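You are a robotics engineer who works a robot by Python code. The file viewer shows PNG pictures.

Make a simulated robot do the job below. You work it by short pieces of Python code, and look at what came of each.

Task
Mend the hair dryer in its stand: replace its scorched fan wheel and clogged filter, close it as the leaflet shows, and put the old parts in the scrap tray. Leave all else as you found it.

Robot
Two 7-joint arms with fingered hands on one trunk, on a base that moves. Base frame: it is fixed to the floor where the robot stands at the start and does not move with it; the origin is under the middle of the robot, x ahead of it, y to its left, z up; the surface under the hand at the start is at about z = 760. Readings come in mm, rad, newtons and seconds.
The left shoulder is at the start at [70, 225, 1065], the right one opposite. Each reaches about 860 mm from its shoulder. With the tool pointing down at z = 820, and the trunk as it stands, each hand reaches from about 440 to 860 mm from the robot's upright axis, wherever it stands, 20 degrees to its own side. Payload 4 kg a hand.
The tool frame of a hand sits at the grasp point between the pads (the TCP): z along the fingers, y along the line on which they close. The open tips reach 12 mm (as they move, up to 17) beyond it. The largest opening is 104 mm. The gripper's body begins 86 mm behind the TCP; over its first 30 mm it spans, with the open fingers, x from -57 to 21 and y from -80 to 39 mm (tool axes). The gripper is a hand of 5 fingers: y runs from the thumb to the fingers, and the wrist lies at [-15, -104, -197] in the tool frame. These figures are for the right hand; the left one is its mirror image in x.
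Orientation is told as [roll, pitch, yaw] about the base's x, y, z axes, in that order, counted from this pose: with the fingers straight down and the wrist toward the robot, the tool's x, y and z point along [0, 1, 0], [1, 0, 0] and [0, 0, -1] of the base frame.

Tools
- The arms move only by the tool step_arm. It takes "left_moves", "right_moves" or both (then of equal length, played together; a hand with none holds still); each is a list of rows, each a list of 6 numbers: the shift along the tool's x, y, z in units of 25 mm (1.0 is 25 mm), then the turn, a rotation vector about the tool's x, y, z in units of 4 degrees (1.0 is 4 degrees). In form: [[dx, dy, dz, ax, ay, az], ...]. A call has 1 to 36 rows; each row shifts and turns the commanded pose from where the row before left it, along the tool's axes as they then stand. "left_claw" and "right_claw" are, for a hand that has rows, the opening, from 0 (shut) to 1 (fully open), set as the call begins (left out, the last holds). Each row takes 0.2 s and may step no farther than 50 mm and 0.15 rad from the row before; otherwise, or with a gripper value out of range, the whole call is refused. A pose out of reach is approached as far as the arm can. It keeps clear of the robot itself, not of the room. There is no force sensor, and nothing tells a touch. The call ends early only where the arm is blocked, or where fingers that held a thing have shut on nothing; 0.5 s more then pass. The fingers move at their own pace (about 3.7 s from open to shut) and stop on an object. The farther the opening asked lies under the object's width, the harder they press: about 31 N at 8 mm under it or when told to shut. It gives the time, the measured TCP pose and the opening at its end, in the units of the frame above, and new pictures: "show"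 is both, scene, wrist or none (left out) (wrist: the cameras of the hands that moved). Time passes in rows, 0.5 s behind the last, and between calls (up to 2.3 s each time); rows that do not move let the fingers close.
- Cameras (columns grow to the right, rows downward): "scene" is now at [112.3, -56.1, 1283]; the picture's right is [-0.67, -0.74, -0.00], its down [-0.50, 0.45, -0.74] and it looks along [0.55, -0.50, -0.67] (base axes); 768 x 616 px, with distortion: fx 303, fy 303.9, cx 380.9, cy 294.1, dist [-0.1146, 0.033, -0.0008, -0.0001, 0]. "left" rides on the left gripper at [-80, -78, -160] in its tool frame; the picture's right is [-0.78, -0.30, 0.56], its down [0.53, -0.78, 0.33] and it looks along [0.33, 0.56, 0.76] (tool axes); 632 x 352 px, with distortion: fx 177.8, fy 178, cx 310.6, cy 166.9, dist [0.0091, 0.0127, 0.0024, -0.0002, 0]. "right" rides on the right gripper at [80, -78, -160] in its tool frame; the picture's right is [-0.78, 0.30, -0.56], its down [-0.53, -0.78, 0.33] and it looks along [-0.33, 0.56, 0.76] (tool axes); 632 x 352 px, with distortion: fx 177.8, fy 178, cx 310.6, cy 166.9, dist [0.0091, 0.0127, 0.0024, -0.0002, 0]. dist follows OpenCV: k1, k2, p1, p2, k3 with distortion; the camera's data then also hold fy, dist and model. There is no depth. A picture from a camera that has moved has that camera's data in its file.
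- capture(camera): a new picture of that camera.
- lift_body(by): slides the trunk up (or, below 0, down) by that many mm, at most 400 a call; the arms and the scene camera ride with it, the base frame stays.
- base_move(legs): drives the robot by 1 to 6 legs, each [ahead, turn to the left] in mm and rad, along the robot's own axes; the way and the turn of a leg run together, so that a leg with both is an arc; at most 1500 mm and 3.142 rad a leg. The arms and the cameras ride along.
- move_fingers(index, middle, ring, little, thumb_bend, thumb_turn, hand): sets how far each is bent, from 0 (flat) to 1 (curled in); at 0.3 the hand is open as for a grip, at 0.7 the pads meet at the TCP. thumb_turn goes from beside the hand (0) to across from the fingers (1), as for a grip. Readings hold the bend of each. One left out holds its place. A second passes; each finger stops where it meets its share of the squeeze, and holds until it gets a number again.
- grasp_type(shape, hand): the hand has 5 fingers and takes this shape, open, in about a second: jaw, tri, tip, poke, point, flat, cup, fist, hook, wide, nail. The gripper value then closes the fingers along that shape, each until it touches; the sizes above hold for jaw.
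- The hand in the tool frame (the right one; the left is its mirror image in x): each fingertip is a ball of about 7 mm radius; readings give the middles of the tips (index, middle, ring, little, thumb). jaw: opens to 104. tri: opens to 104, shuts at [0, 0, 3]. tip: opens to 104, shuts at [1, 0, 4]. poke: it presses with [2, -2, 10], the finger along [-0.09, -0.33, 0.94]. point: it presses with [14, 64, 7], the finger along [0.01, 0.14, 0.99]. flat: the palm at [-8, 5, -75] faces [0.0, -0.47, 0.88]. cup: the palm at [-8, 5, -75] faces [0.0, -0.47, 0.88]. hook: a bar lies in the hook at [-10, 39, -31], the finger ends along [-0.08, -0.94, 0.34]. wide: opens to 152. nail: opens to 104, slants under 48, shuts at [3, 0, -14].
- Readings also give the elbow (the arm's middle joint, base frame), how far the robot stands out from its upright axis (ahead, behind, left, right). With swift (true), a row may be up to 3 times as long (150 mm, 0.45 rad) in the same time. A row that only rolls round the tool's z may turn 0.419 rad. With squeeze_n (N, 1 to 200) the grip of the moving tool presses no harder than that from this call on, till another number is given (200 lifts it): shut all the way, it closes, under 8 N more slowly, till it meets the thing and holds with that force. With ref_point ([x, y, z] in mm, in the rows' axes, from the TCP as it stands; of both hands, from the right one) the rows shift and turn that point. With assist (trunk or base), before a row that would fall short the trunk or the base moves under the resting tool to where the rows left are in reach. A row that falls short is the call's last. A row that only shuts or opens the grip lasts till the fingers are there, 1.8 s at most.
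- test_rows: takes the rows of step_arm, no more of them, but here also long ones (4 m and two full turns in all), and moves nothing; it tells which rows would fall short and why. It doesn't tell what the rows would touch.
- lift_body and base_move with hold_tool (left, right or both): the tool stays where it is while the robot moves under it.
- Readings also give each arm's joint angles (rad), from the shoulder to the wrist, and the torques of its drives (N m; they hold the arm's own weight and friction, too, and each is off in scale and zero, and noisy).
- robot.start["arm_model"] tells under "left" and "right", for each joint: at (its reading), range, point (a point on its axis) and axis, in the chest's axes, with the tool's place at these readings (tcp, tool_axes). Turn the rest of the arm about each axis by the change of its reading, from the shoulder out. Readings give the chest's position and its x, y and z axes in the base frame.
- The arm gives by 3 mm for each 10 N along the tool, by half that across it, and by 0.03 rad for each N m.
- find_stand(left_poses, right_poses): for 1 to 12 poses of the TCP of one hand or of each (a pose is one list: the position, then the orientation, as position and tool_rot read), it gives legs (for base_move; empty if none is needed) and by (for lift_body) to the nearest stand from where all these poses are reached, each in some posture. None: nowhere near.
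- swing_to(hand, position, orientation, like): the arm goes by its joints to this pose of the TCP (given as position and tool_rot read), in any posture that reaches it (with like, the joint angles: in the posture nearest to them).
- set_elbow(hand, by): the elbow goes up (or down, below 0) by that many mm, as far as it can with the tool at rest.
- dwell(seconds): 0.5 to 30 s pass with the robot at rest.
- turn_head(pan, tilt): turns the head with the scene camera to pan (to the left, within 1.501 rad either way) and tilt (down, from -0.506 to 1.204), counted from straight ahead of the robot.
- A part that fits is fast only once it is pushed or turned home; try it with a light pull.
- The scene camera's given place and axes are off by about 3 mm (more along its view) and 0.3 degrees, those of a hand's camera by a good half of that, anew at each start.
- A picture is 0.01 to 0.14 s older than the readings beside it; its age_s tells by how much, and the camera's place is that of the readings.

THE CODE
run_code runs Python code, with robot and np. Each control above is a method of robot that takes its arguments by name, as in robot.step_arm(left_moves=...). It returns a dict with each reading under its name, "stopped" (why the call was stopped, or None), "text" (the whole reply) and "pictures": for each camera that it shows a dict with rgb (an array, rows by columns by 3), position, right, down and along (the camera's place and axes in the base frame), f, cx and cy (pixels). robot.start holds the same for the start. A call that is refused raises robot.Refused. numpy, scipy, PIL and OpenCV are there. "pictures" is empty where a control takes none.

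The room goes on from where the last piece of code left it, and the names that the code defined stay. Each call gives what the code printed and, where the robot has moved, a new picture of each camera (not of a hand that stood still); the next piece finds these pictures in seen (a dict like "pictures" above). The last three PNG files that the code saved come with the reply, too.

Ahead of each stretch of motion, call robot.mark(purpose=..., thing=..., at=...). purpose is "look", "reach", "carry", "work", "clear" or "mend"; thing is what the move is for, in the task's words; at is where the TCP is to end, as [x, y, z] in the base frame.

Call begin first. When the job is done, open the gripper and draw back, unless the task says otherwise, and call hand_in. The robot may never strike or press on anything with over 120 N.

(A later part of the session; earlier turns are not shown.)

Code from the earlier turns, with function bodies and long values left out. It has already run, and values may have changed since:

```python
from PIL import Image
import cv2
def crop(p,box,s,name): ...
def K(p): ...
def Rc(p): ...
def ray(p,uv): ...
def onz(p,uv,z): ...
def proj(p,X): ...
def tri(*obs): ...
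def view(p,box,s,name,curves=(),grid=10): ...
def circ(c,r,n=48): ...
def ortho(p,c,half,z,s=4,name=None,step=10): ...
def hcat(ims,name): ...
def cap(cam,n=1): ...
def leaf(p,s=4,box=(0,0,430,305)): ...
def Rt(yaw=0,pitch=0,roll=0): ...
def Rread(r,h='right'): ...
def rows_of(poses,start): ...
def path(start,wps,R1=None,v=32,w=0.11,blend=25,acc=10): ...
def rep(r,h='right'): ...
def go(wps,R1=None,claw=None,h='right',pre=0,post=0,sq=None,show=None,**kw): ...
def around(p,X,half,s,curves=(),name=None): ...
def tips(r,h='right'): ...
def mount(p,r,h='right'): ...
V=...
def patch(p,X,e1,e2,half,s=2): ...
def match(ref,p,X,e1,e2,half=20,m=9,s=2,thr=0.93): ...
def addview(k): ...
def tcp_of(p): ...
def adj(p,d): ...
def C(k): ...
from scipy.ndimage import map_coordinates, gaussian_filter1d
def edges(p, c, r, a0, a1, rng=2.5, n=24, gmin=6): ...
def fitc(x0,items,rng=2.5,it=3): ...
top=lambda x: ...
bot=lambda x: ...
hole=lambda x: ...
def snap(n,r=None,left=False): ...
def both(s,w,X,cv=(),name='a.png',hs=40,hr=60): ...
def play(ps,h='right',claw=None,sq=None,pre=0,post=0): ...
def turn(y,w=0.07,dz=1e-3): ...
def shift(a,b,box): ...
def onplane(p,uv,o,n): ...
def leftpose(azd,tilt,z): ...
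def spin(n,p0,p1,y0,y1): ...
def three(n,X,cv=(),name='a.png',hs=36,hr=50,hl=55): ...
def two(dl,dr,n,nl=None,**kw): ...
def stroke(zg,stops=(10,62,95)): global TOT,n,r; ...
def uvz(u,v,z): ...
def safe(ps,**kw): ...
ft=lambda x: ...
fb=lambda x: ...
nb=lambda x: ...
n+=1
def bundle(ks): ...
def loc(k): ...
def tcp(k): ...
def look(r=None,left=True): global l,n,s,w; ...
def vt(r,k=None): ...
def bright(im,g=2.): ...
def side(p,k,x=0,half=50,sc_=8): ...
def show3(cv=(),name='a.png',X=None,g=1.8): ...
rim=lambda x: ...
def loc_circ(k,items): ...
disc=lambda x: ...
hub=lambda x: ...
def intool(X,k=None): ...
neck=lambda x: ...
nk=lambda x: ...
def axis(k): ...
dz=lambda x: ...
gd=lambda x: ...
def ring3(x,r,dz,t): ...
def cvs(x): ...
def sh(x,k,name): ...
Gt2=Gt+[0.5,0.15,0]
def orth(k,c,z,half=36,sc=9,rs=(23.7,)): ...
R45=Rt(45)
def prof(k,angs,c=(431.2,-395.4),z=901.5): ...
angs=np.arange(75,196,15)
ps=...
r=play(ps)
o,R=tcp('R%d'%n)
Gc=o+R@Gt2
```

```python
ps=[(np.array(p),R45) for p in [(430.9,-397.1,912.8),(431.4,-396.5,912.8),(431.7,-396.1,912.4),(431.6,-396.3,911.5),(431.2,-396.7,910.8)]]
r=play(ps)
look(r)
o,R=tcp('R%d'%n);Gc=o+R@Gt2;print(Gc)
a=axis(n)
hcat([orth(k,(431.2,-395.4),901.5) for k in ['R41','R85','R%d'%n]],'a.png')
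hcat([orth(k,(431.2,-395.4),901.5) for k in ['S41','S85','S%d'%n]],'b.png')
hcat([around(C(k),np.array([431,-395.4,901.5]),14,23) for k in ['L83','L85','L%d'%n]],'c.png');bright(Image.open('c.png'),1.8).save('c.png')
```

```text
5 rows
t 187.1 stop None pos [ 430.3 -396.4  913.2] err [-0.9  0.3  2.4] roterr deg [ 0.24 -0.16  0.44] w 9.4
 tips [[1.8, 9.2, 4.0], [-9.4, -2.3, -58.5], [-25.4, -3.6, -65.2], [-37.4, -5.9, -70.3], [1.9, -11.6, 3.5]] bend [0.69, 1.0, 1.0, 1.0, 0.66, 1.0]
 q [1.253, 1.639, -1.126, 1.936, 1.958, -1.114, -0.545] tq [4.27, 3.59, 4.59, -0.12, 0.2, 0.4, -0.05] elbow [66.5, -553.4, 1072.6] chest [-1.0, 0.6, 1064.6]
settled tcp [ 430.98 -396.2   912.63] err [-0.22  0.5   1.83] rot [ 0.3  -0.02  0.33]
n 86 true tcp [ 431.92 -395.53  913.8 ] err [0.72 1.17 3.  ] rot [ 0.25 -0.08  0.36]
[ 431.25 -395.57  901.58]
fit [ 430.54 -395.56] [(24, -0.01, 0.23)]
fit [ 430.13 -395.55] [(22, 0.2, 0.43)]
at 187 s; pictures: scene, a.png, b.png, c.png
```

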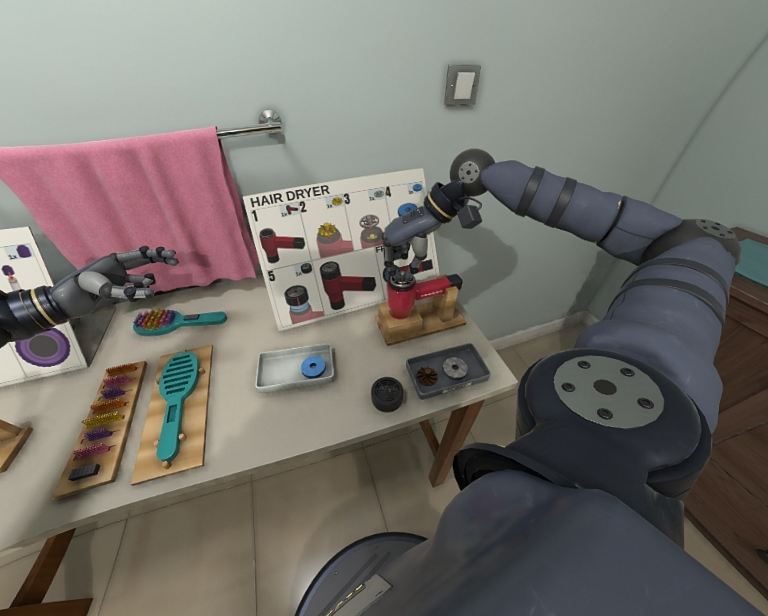

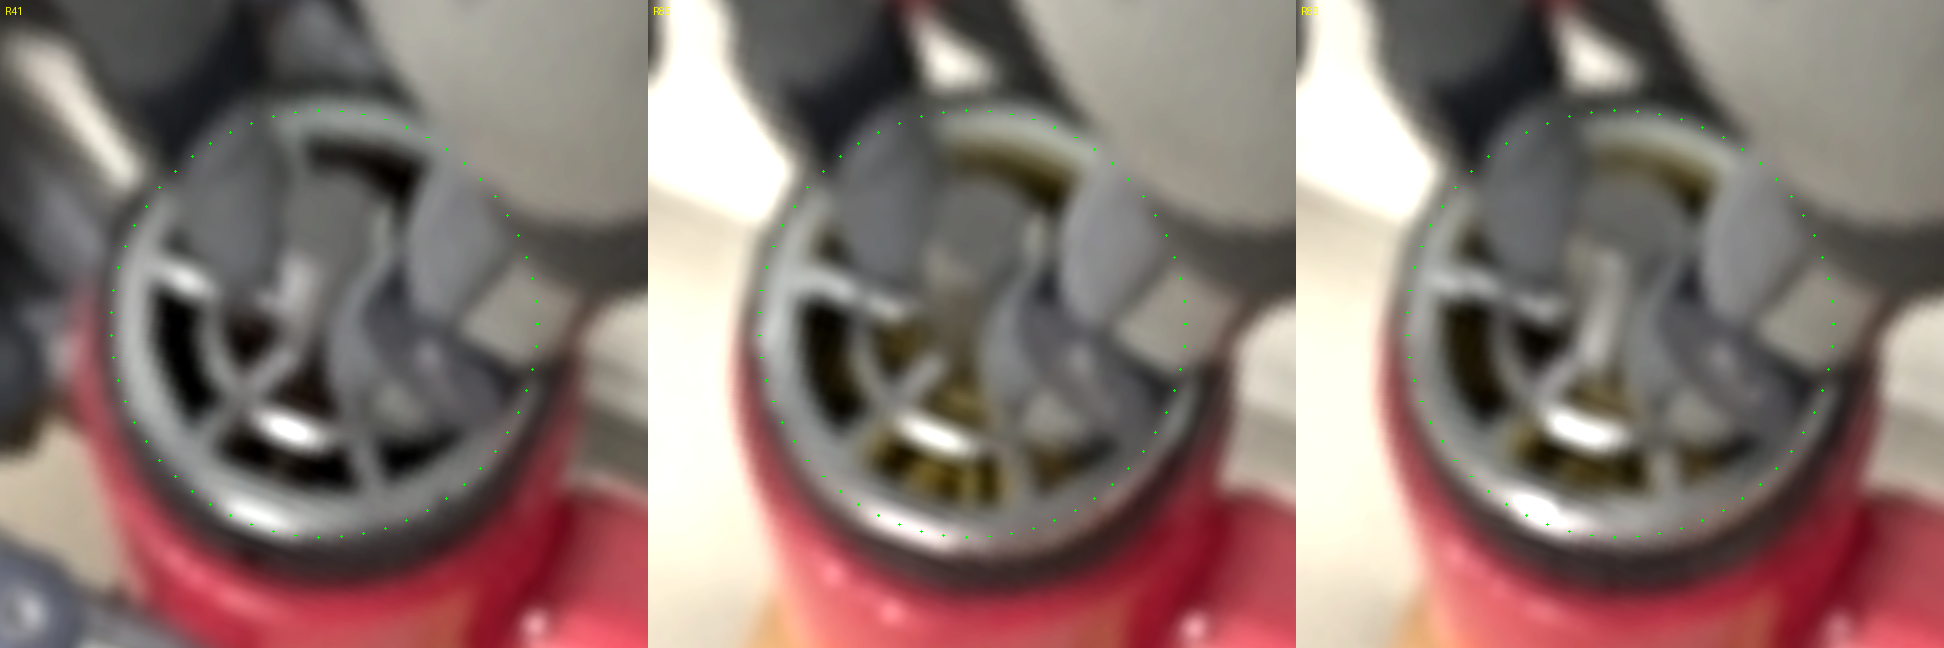

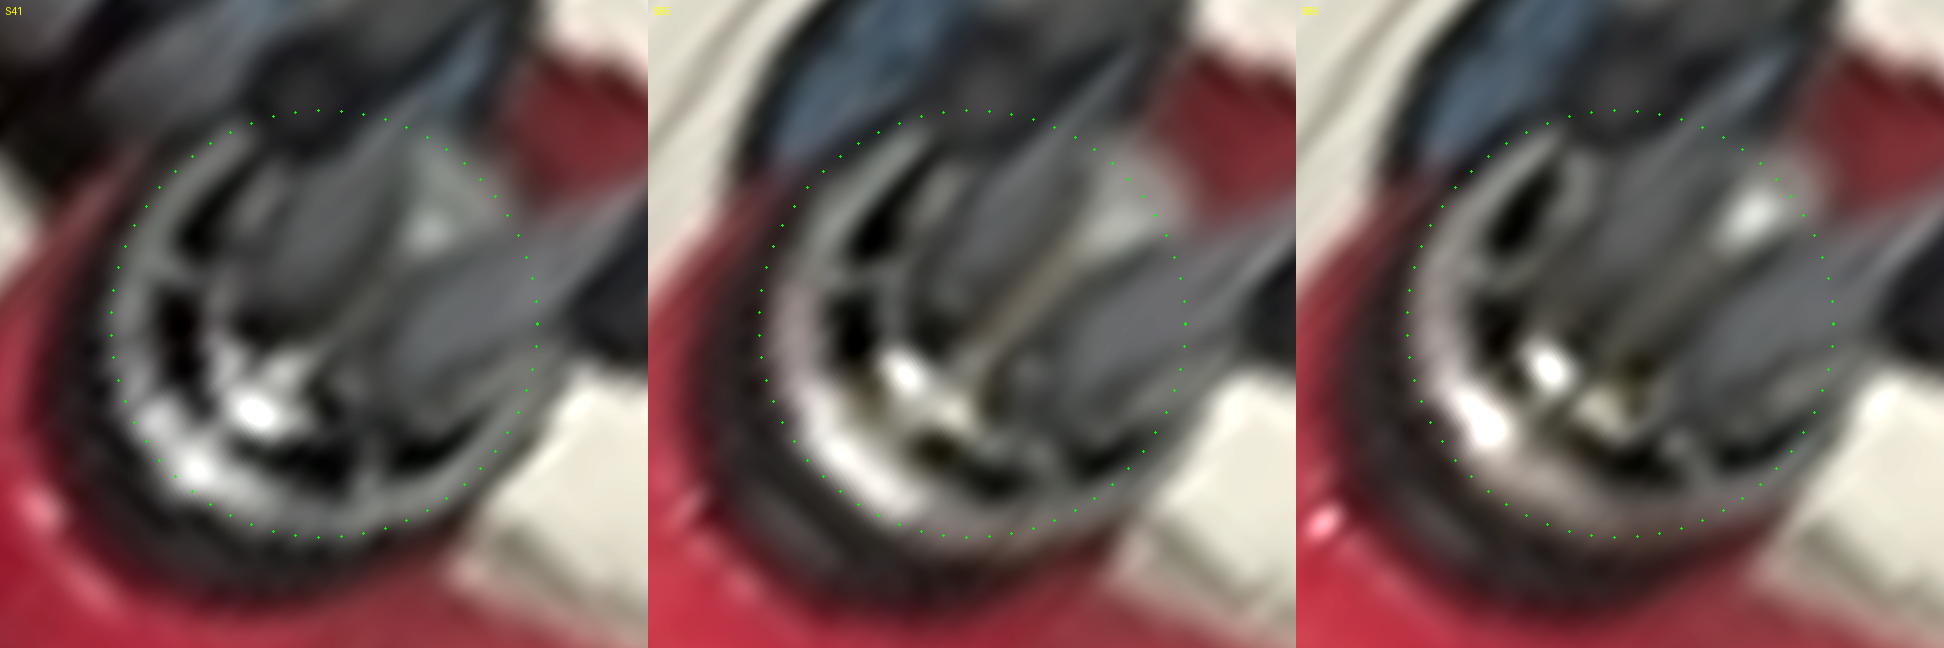

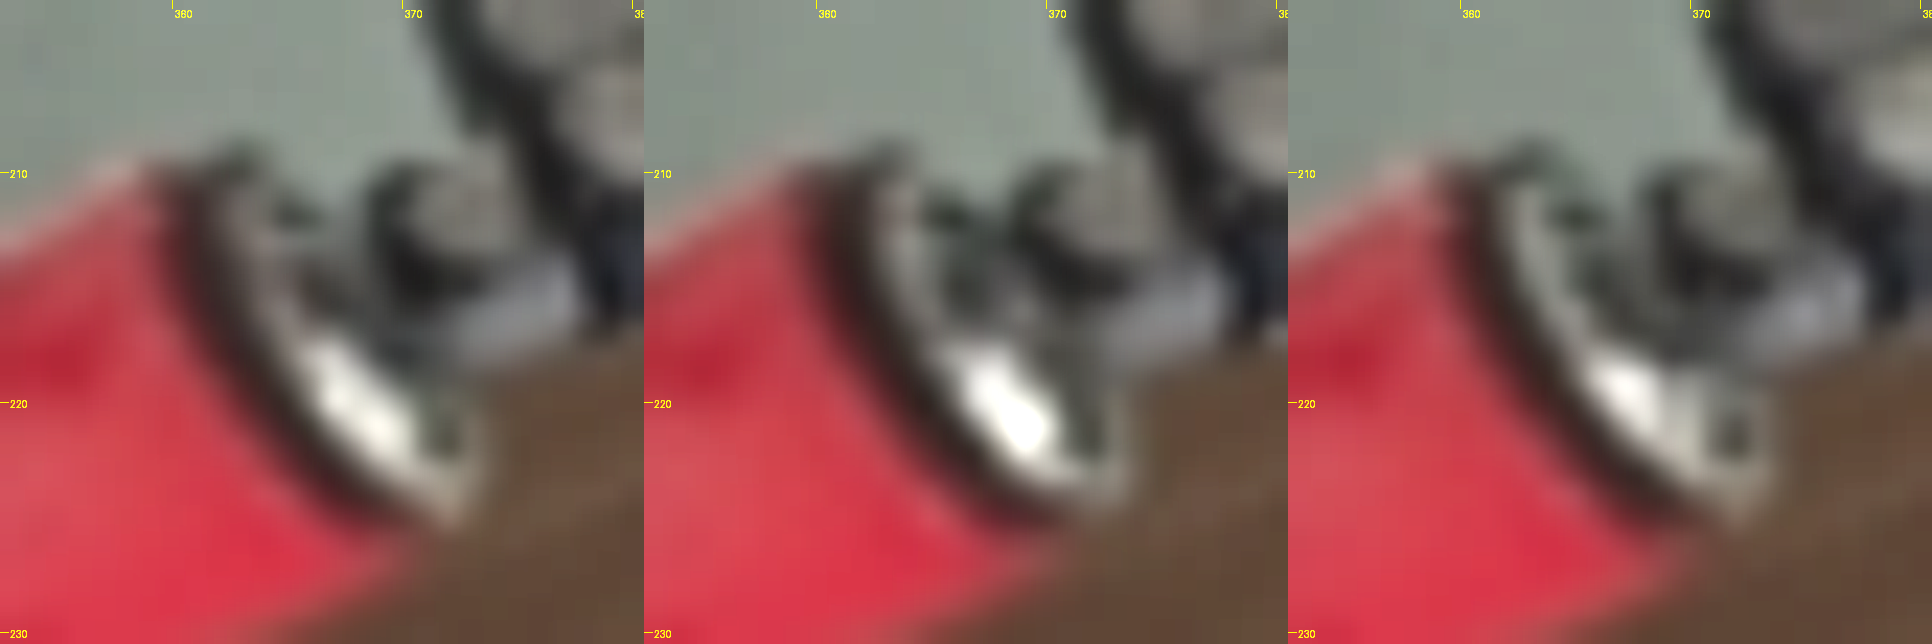

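```python
ps=[(np.array(p),R45) for p in [(431.9,-396.7,911.6),(432.6,-396.8,911.6),(433.1,-396.9,911.3),(432.6,-396.9,910.3),(431.8,-396.9,909.8)]]
r=play(ps)
look(r)
o,R=tcp('R%d'%n);Gc=o+R@Gt2;print(Gc)
a=axis(n)
hcat([orth(k,(431.2,-395.4),901.5) for k in ['R41','R86','R%d'%n]],'a.png')
hcat([orth(k,(431.2,-395.4),901.5) for k in ['S41','S86','S%d'%n]],'b.png')
hcat([around(C(k),np.array([431,-395.4,901.5]),14,23) for k in ['L83','L86','L%d'%n]],'c.png');bright(Image.open('c.png'),1.8).save('c.png')
```

```text
5 rows
t 188.4 stop None pos [ 430.9 -397.6  912.8] err [-0.9 -0.7  3. ] roterr deg [ 0.24 -0.16  0.44] w 8.8
 tips [[1.8, 9.2, 4.0], [-9.4, -2.3, -58.5], [-25.4, -3.6, -65.2], [-37.4, -5.9, -70.3], [1.1, -12.5, 2.5]] bend [0.69, 1.0, 1.0, 1.0, 0.66, 1.0]
 q [1.251, 1.637, -1.126, 1.934, 1.958, -1.112, -0.546] tq [3.78, 3.8, 4.9, 0.4, 0.11, 0.22, 0.03] elbow [69.0, -552.9, 1076.3] chest [-0.9, 0.7, 1064.6]
settled tcp [ 431.66 -395.63  913.56] err [-0.14  1.27  3.76] rot [ 0.26 -0.08  0.47]
n 87 true tcp [ 432.91 -395.64  913.06] err [1.11 1.26 3.26] rot [ 0.29 -0.07  0.4 ]
[ 432.25 -395.67  900.84]
fit [ 430.52 -395.76] [(24, 0.01, 0.21)]
fit [ 430.29 -395.05] [(22, 0.06, 0.51)]
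at 188 s; pictures: scene, a.png, b.png, c.png
```

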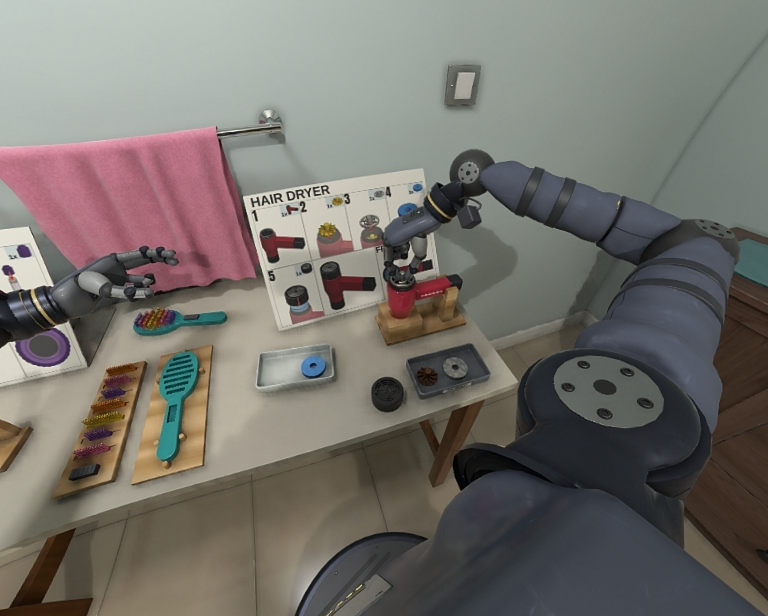

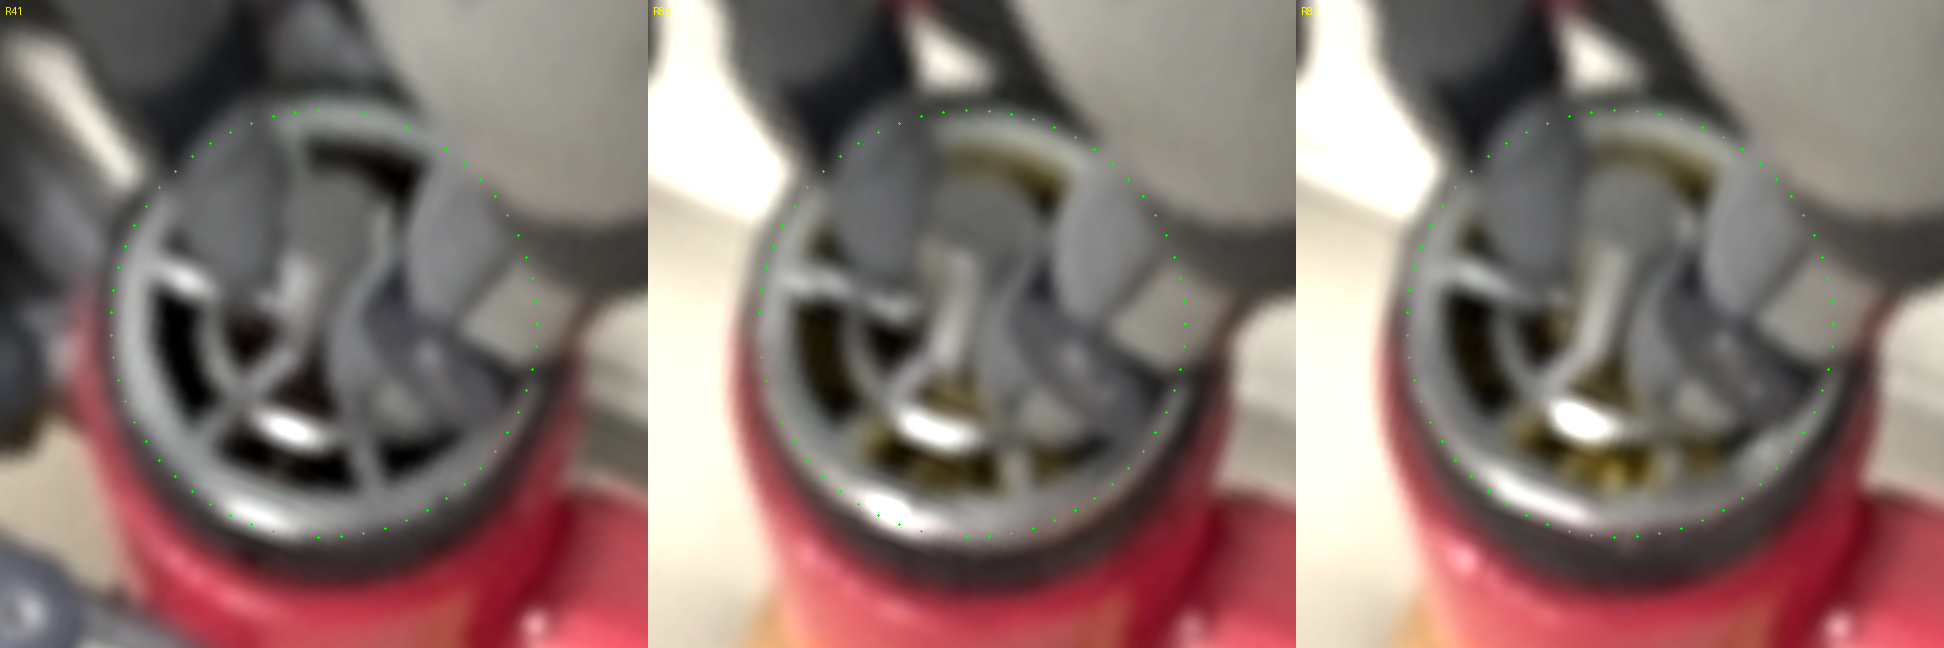

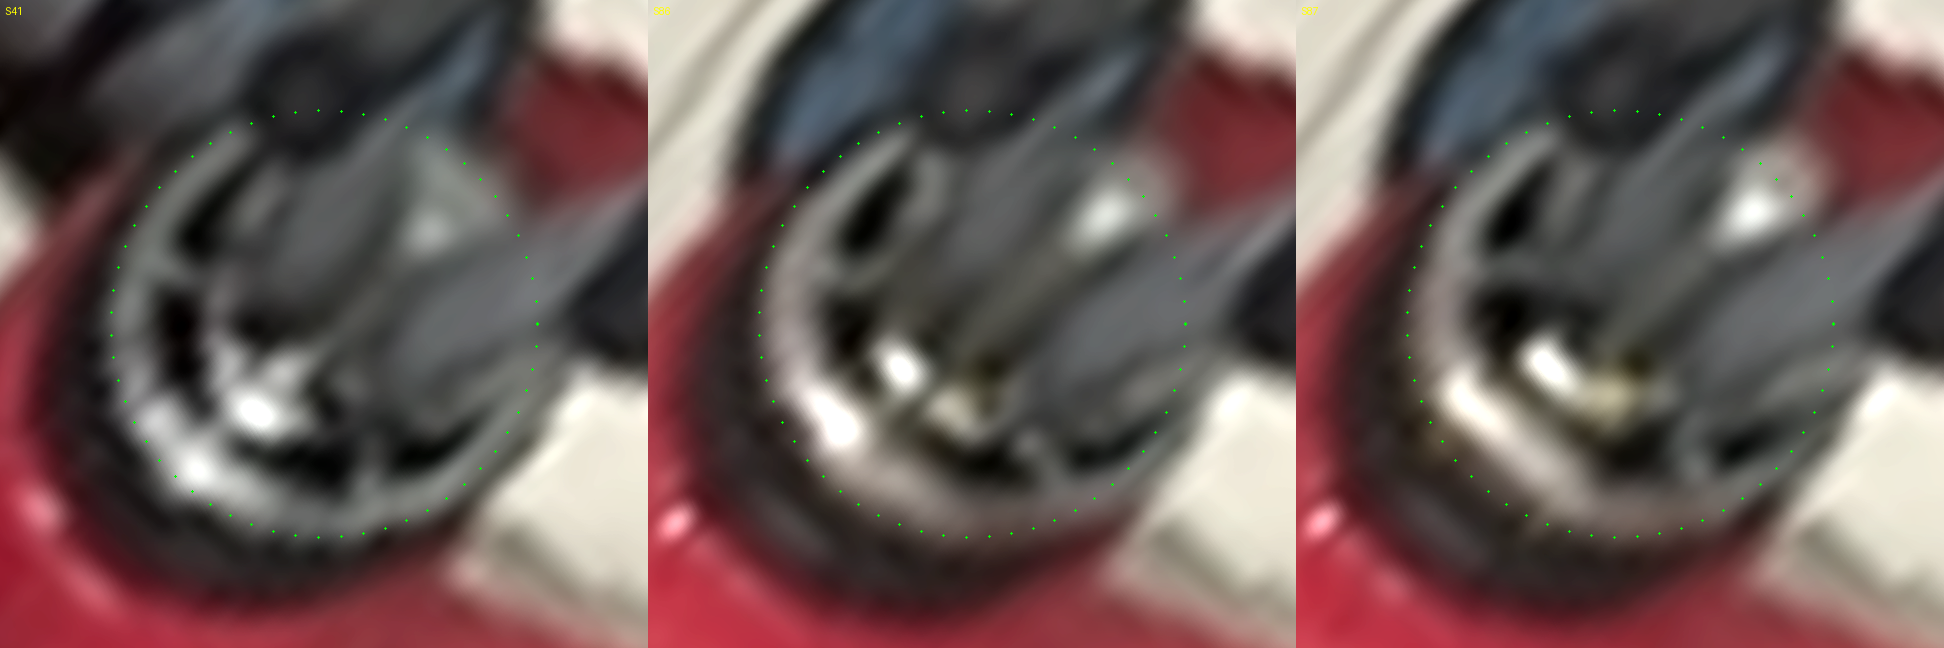

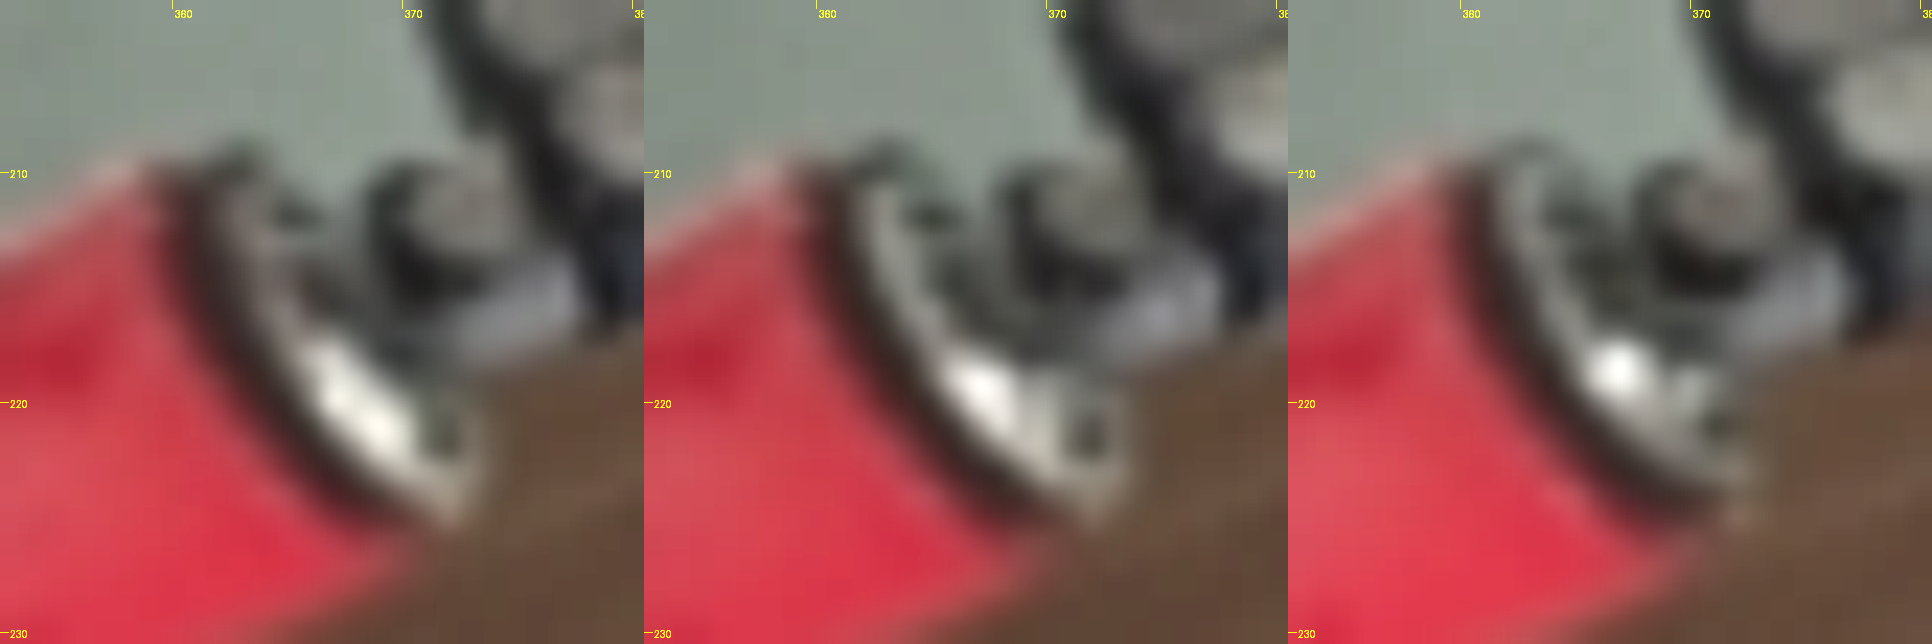

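```python
print([k for k in V.keys()][-160:])
ks=['S37','S38','S39','S40','S41','S42']
ims=[bright(view(C(k),(383,262,421,296),17,None),1.6) for k in ks]
hcat(ims[:3],'a.png');hcat(ims[3:],'b.png')
ks=['S43','S44','S87']
hcat([bright(view(C(k),(383,262,421,296),17,None),2.2) for k in ks],'c.png')
```

```text
['R32', 'L32', 'S33', 'R33', 'L33', 'S34', 'R34', 'S35', 'R35', 'L35', 'S36', 'R36', 'L36', 'S37', 'R37', 'L37', 'S38', 'R38', 'L38', 'S39', 'R39', 'L39', 'S40', 'R40', 'L40', 'S41', 'R41', 'L41', 'S42', 'R42', 'L42', 'S43', 'R43', 'L43', 'S44', 'R44', 'S45', 'R45', 'L45', 'S46', 'R46', 'L46', 'S47', 'R47', 'L47', 'S48', 'R48', 'L48', 'S49', 'R49', 'L49', 'S50', 'R50', 'L50', 'S51', 'R51', 'L51', 'S52', 'R52', 'L52', 'S53', 'R53', 'L53', 'S54', 'R54', 'L54', 'S55', 'R55', 'L55', 'S56', 'R56', 'L56', 'S57', 'R57', 'L57', 'S58', 'R58', 'L58', 'S59', 'R59', 'L59', 'S60', 'R60', 'L60', 'S61', 'R61', 'L61', 'S62', 'R62', 'L62', 'S63', 'R63', 'L63', 'S64', 'R64', 'L64', 'S65', 'R65', 'L65', 'S66', 'R66', 'S67', 'R67', 'S68', 'R68', 'S69', 'R69', 'S70', 'R70', 'L70', 'S71', 'R71', 'L71', 'S72', 'R72', 'L72', 'S73', 'R73', 'L73', 'S74', 'R74', 'L74', 'S75', 'R75', 'L75', 'S76', 'R76', 'L76', 'S77', 'R77', 'L77', 'S78', 'R78', 'L78', 'S79', 'R79', 'L79', 'S80', 'R80', 'S81', 'R81', 'L81', 'S82', 'R82', 'L82', 'S83', 'R83', 'L83', 'S84', 'R84', 'L84', 'S85', 'R85', 'L85', 'S86', 'R86', 'L86', 'S87', 'R87', 'L87']
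at 188 s; pictures: a.png, b.png, c.png
```

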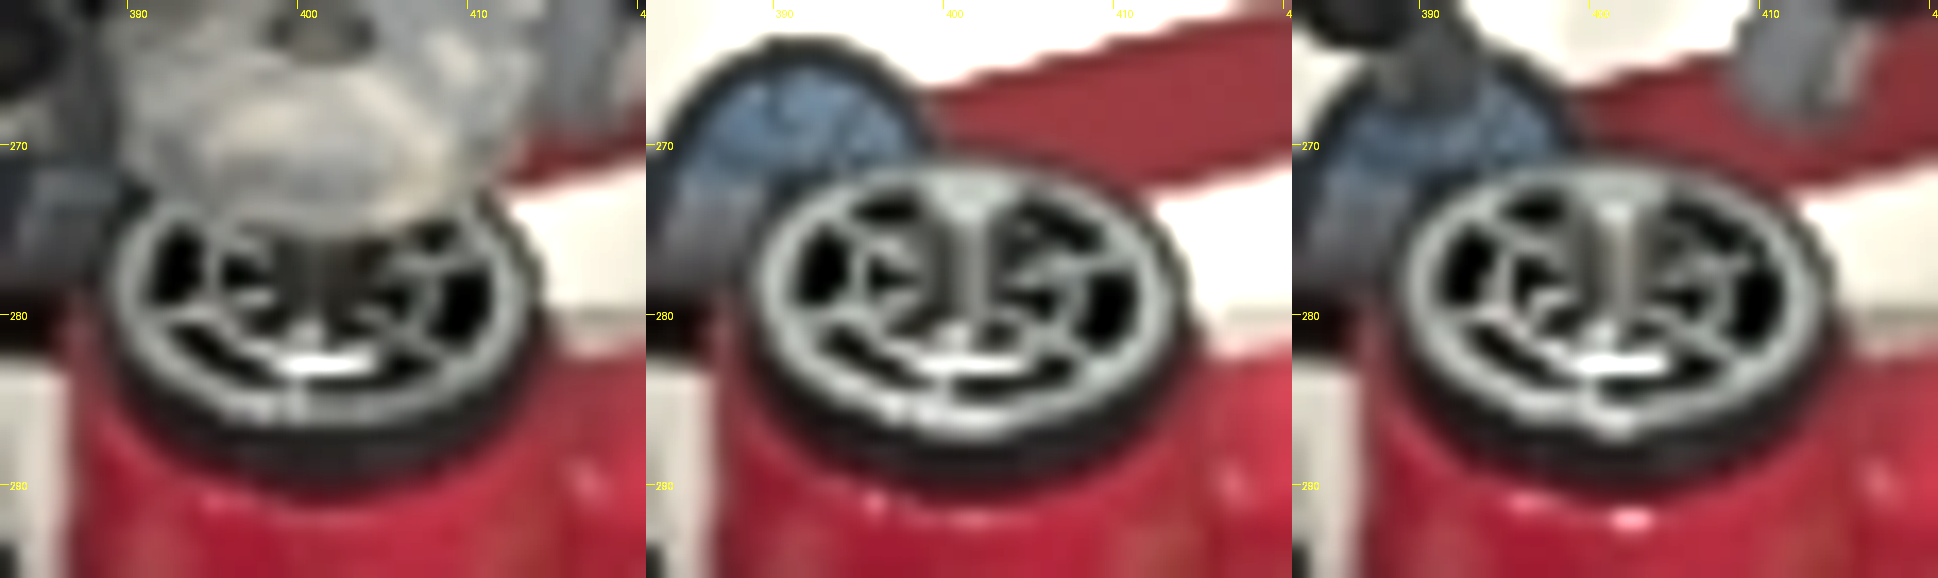

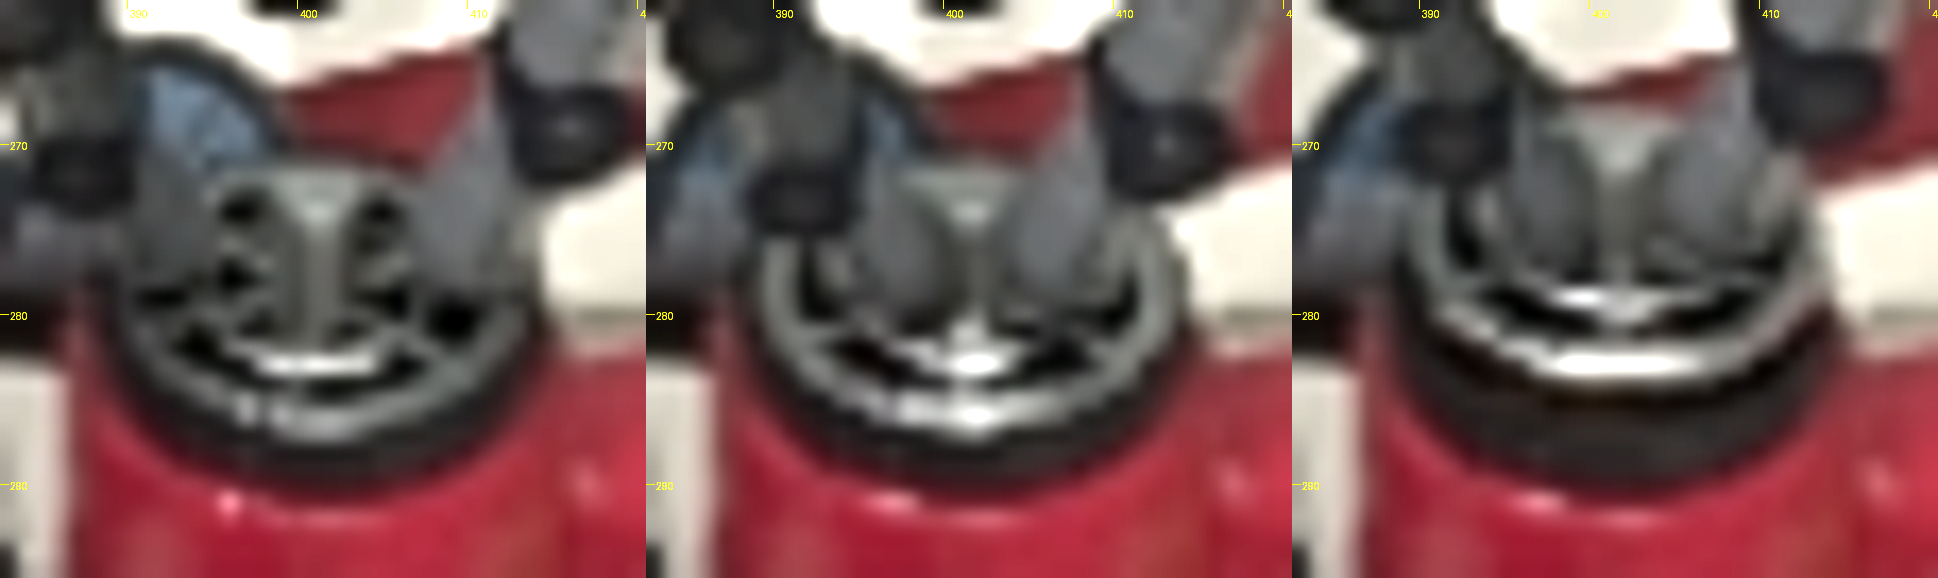

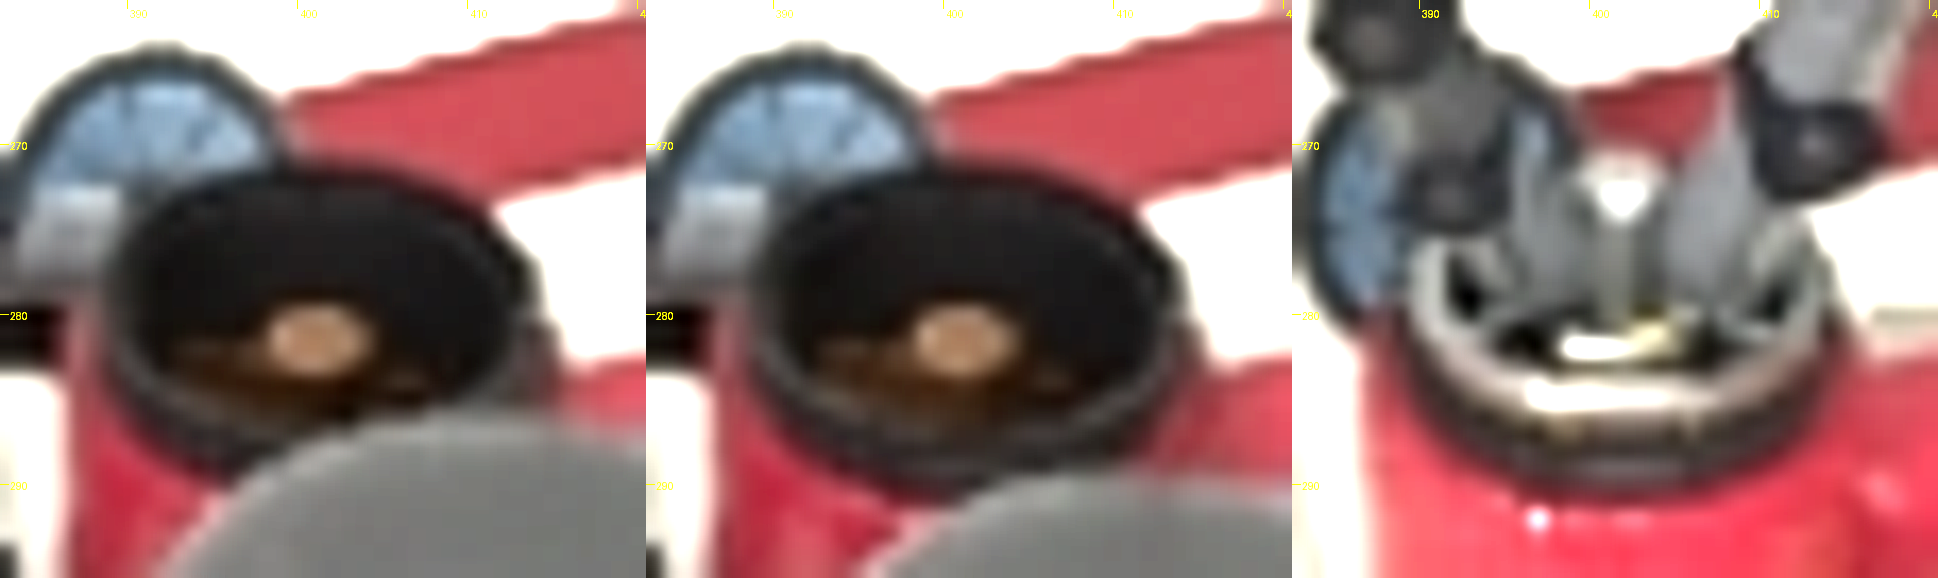

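```python
robot.mark(purpose='clear',thing='fan guard',at=[431.0,-397.0,912.5])
r=play([(np.array(p),R45) for p in [(431.5,-396.9,910.6),(431.2,-397.0,911.6),(431.0,-397.0,912.5)]],claw=0.22,post=2)
look(r)
a=axis(n)
hcat([orth(k,(431.2,-395.4),901.5) for k in ['R40','R87','R%d'%n]],'a.png')
hcat([bright(view(C(k),(383,262,421,296),17,None),1.6) for k in ['S40','S87','S%d'%n]],'b.png')
hcat([around(C(k),np.array([431,-395.4,901.5]),14,23) for k in ['L78','L87','L%d'%n]],'c.png');bright(Image.open('c.png'),1.8).save('c.png')
```

```text
3 rows
t 190.7 stop None pos [ 430.8 -395.6  913.4] err [-0.2  1.4  0.9] roterr deg [ 0.24 -0.16  0.44] w 21.9
 tips [[0.9, 17.4, 3.7], [-9.2, -4.5, -46.5], [-25.4, -6.9, -55.5], [-36.7, -7.5, -61.8], [-0.1, -18.1, 3.1]] bend [0.62, 0.93, 0.95, 0.96, 0.62, 1.0]
 q [1.251, 1.639, -1.124, 1.937, 1.96, -1.114, -0.545] tq [5.47, 3.93, 5.9, -0.36, 0.31, 0.24, 0.04] elbow [66.3, -554.3, 1075.3] chest [-0.7, 0.5, 1064.6]
settled tcp [ 431.71 -396.12  914.22] err [0.71 0.88 1.72] rot [ 0.29 -0.06  0.43]
n 88 true tcp [ 432.18 -395.25  913.54] err [1.18 1.75 1.04] rot [ 0.31 -0.05  0.46]
fit [ 430.67 -395.82] [(24, -0.03, 0.23)]
fit [ 430.54 -395.8 ] [(22, 0.01, 0.53)]
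at 191 s; pictures: scene, right, a.png, b.png, c.png
```

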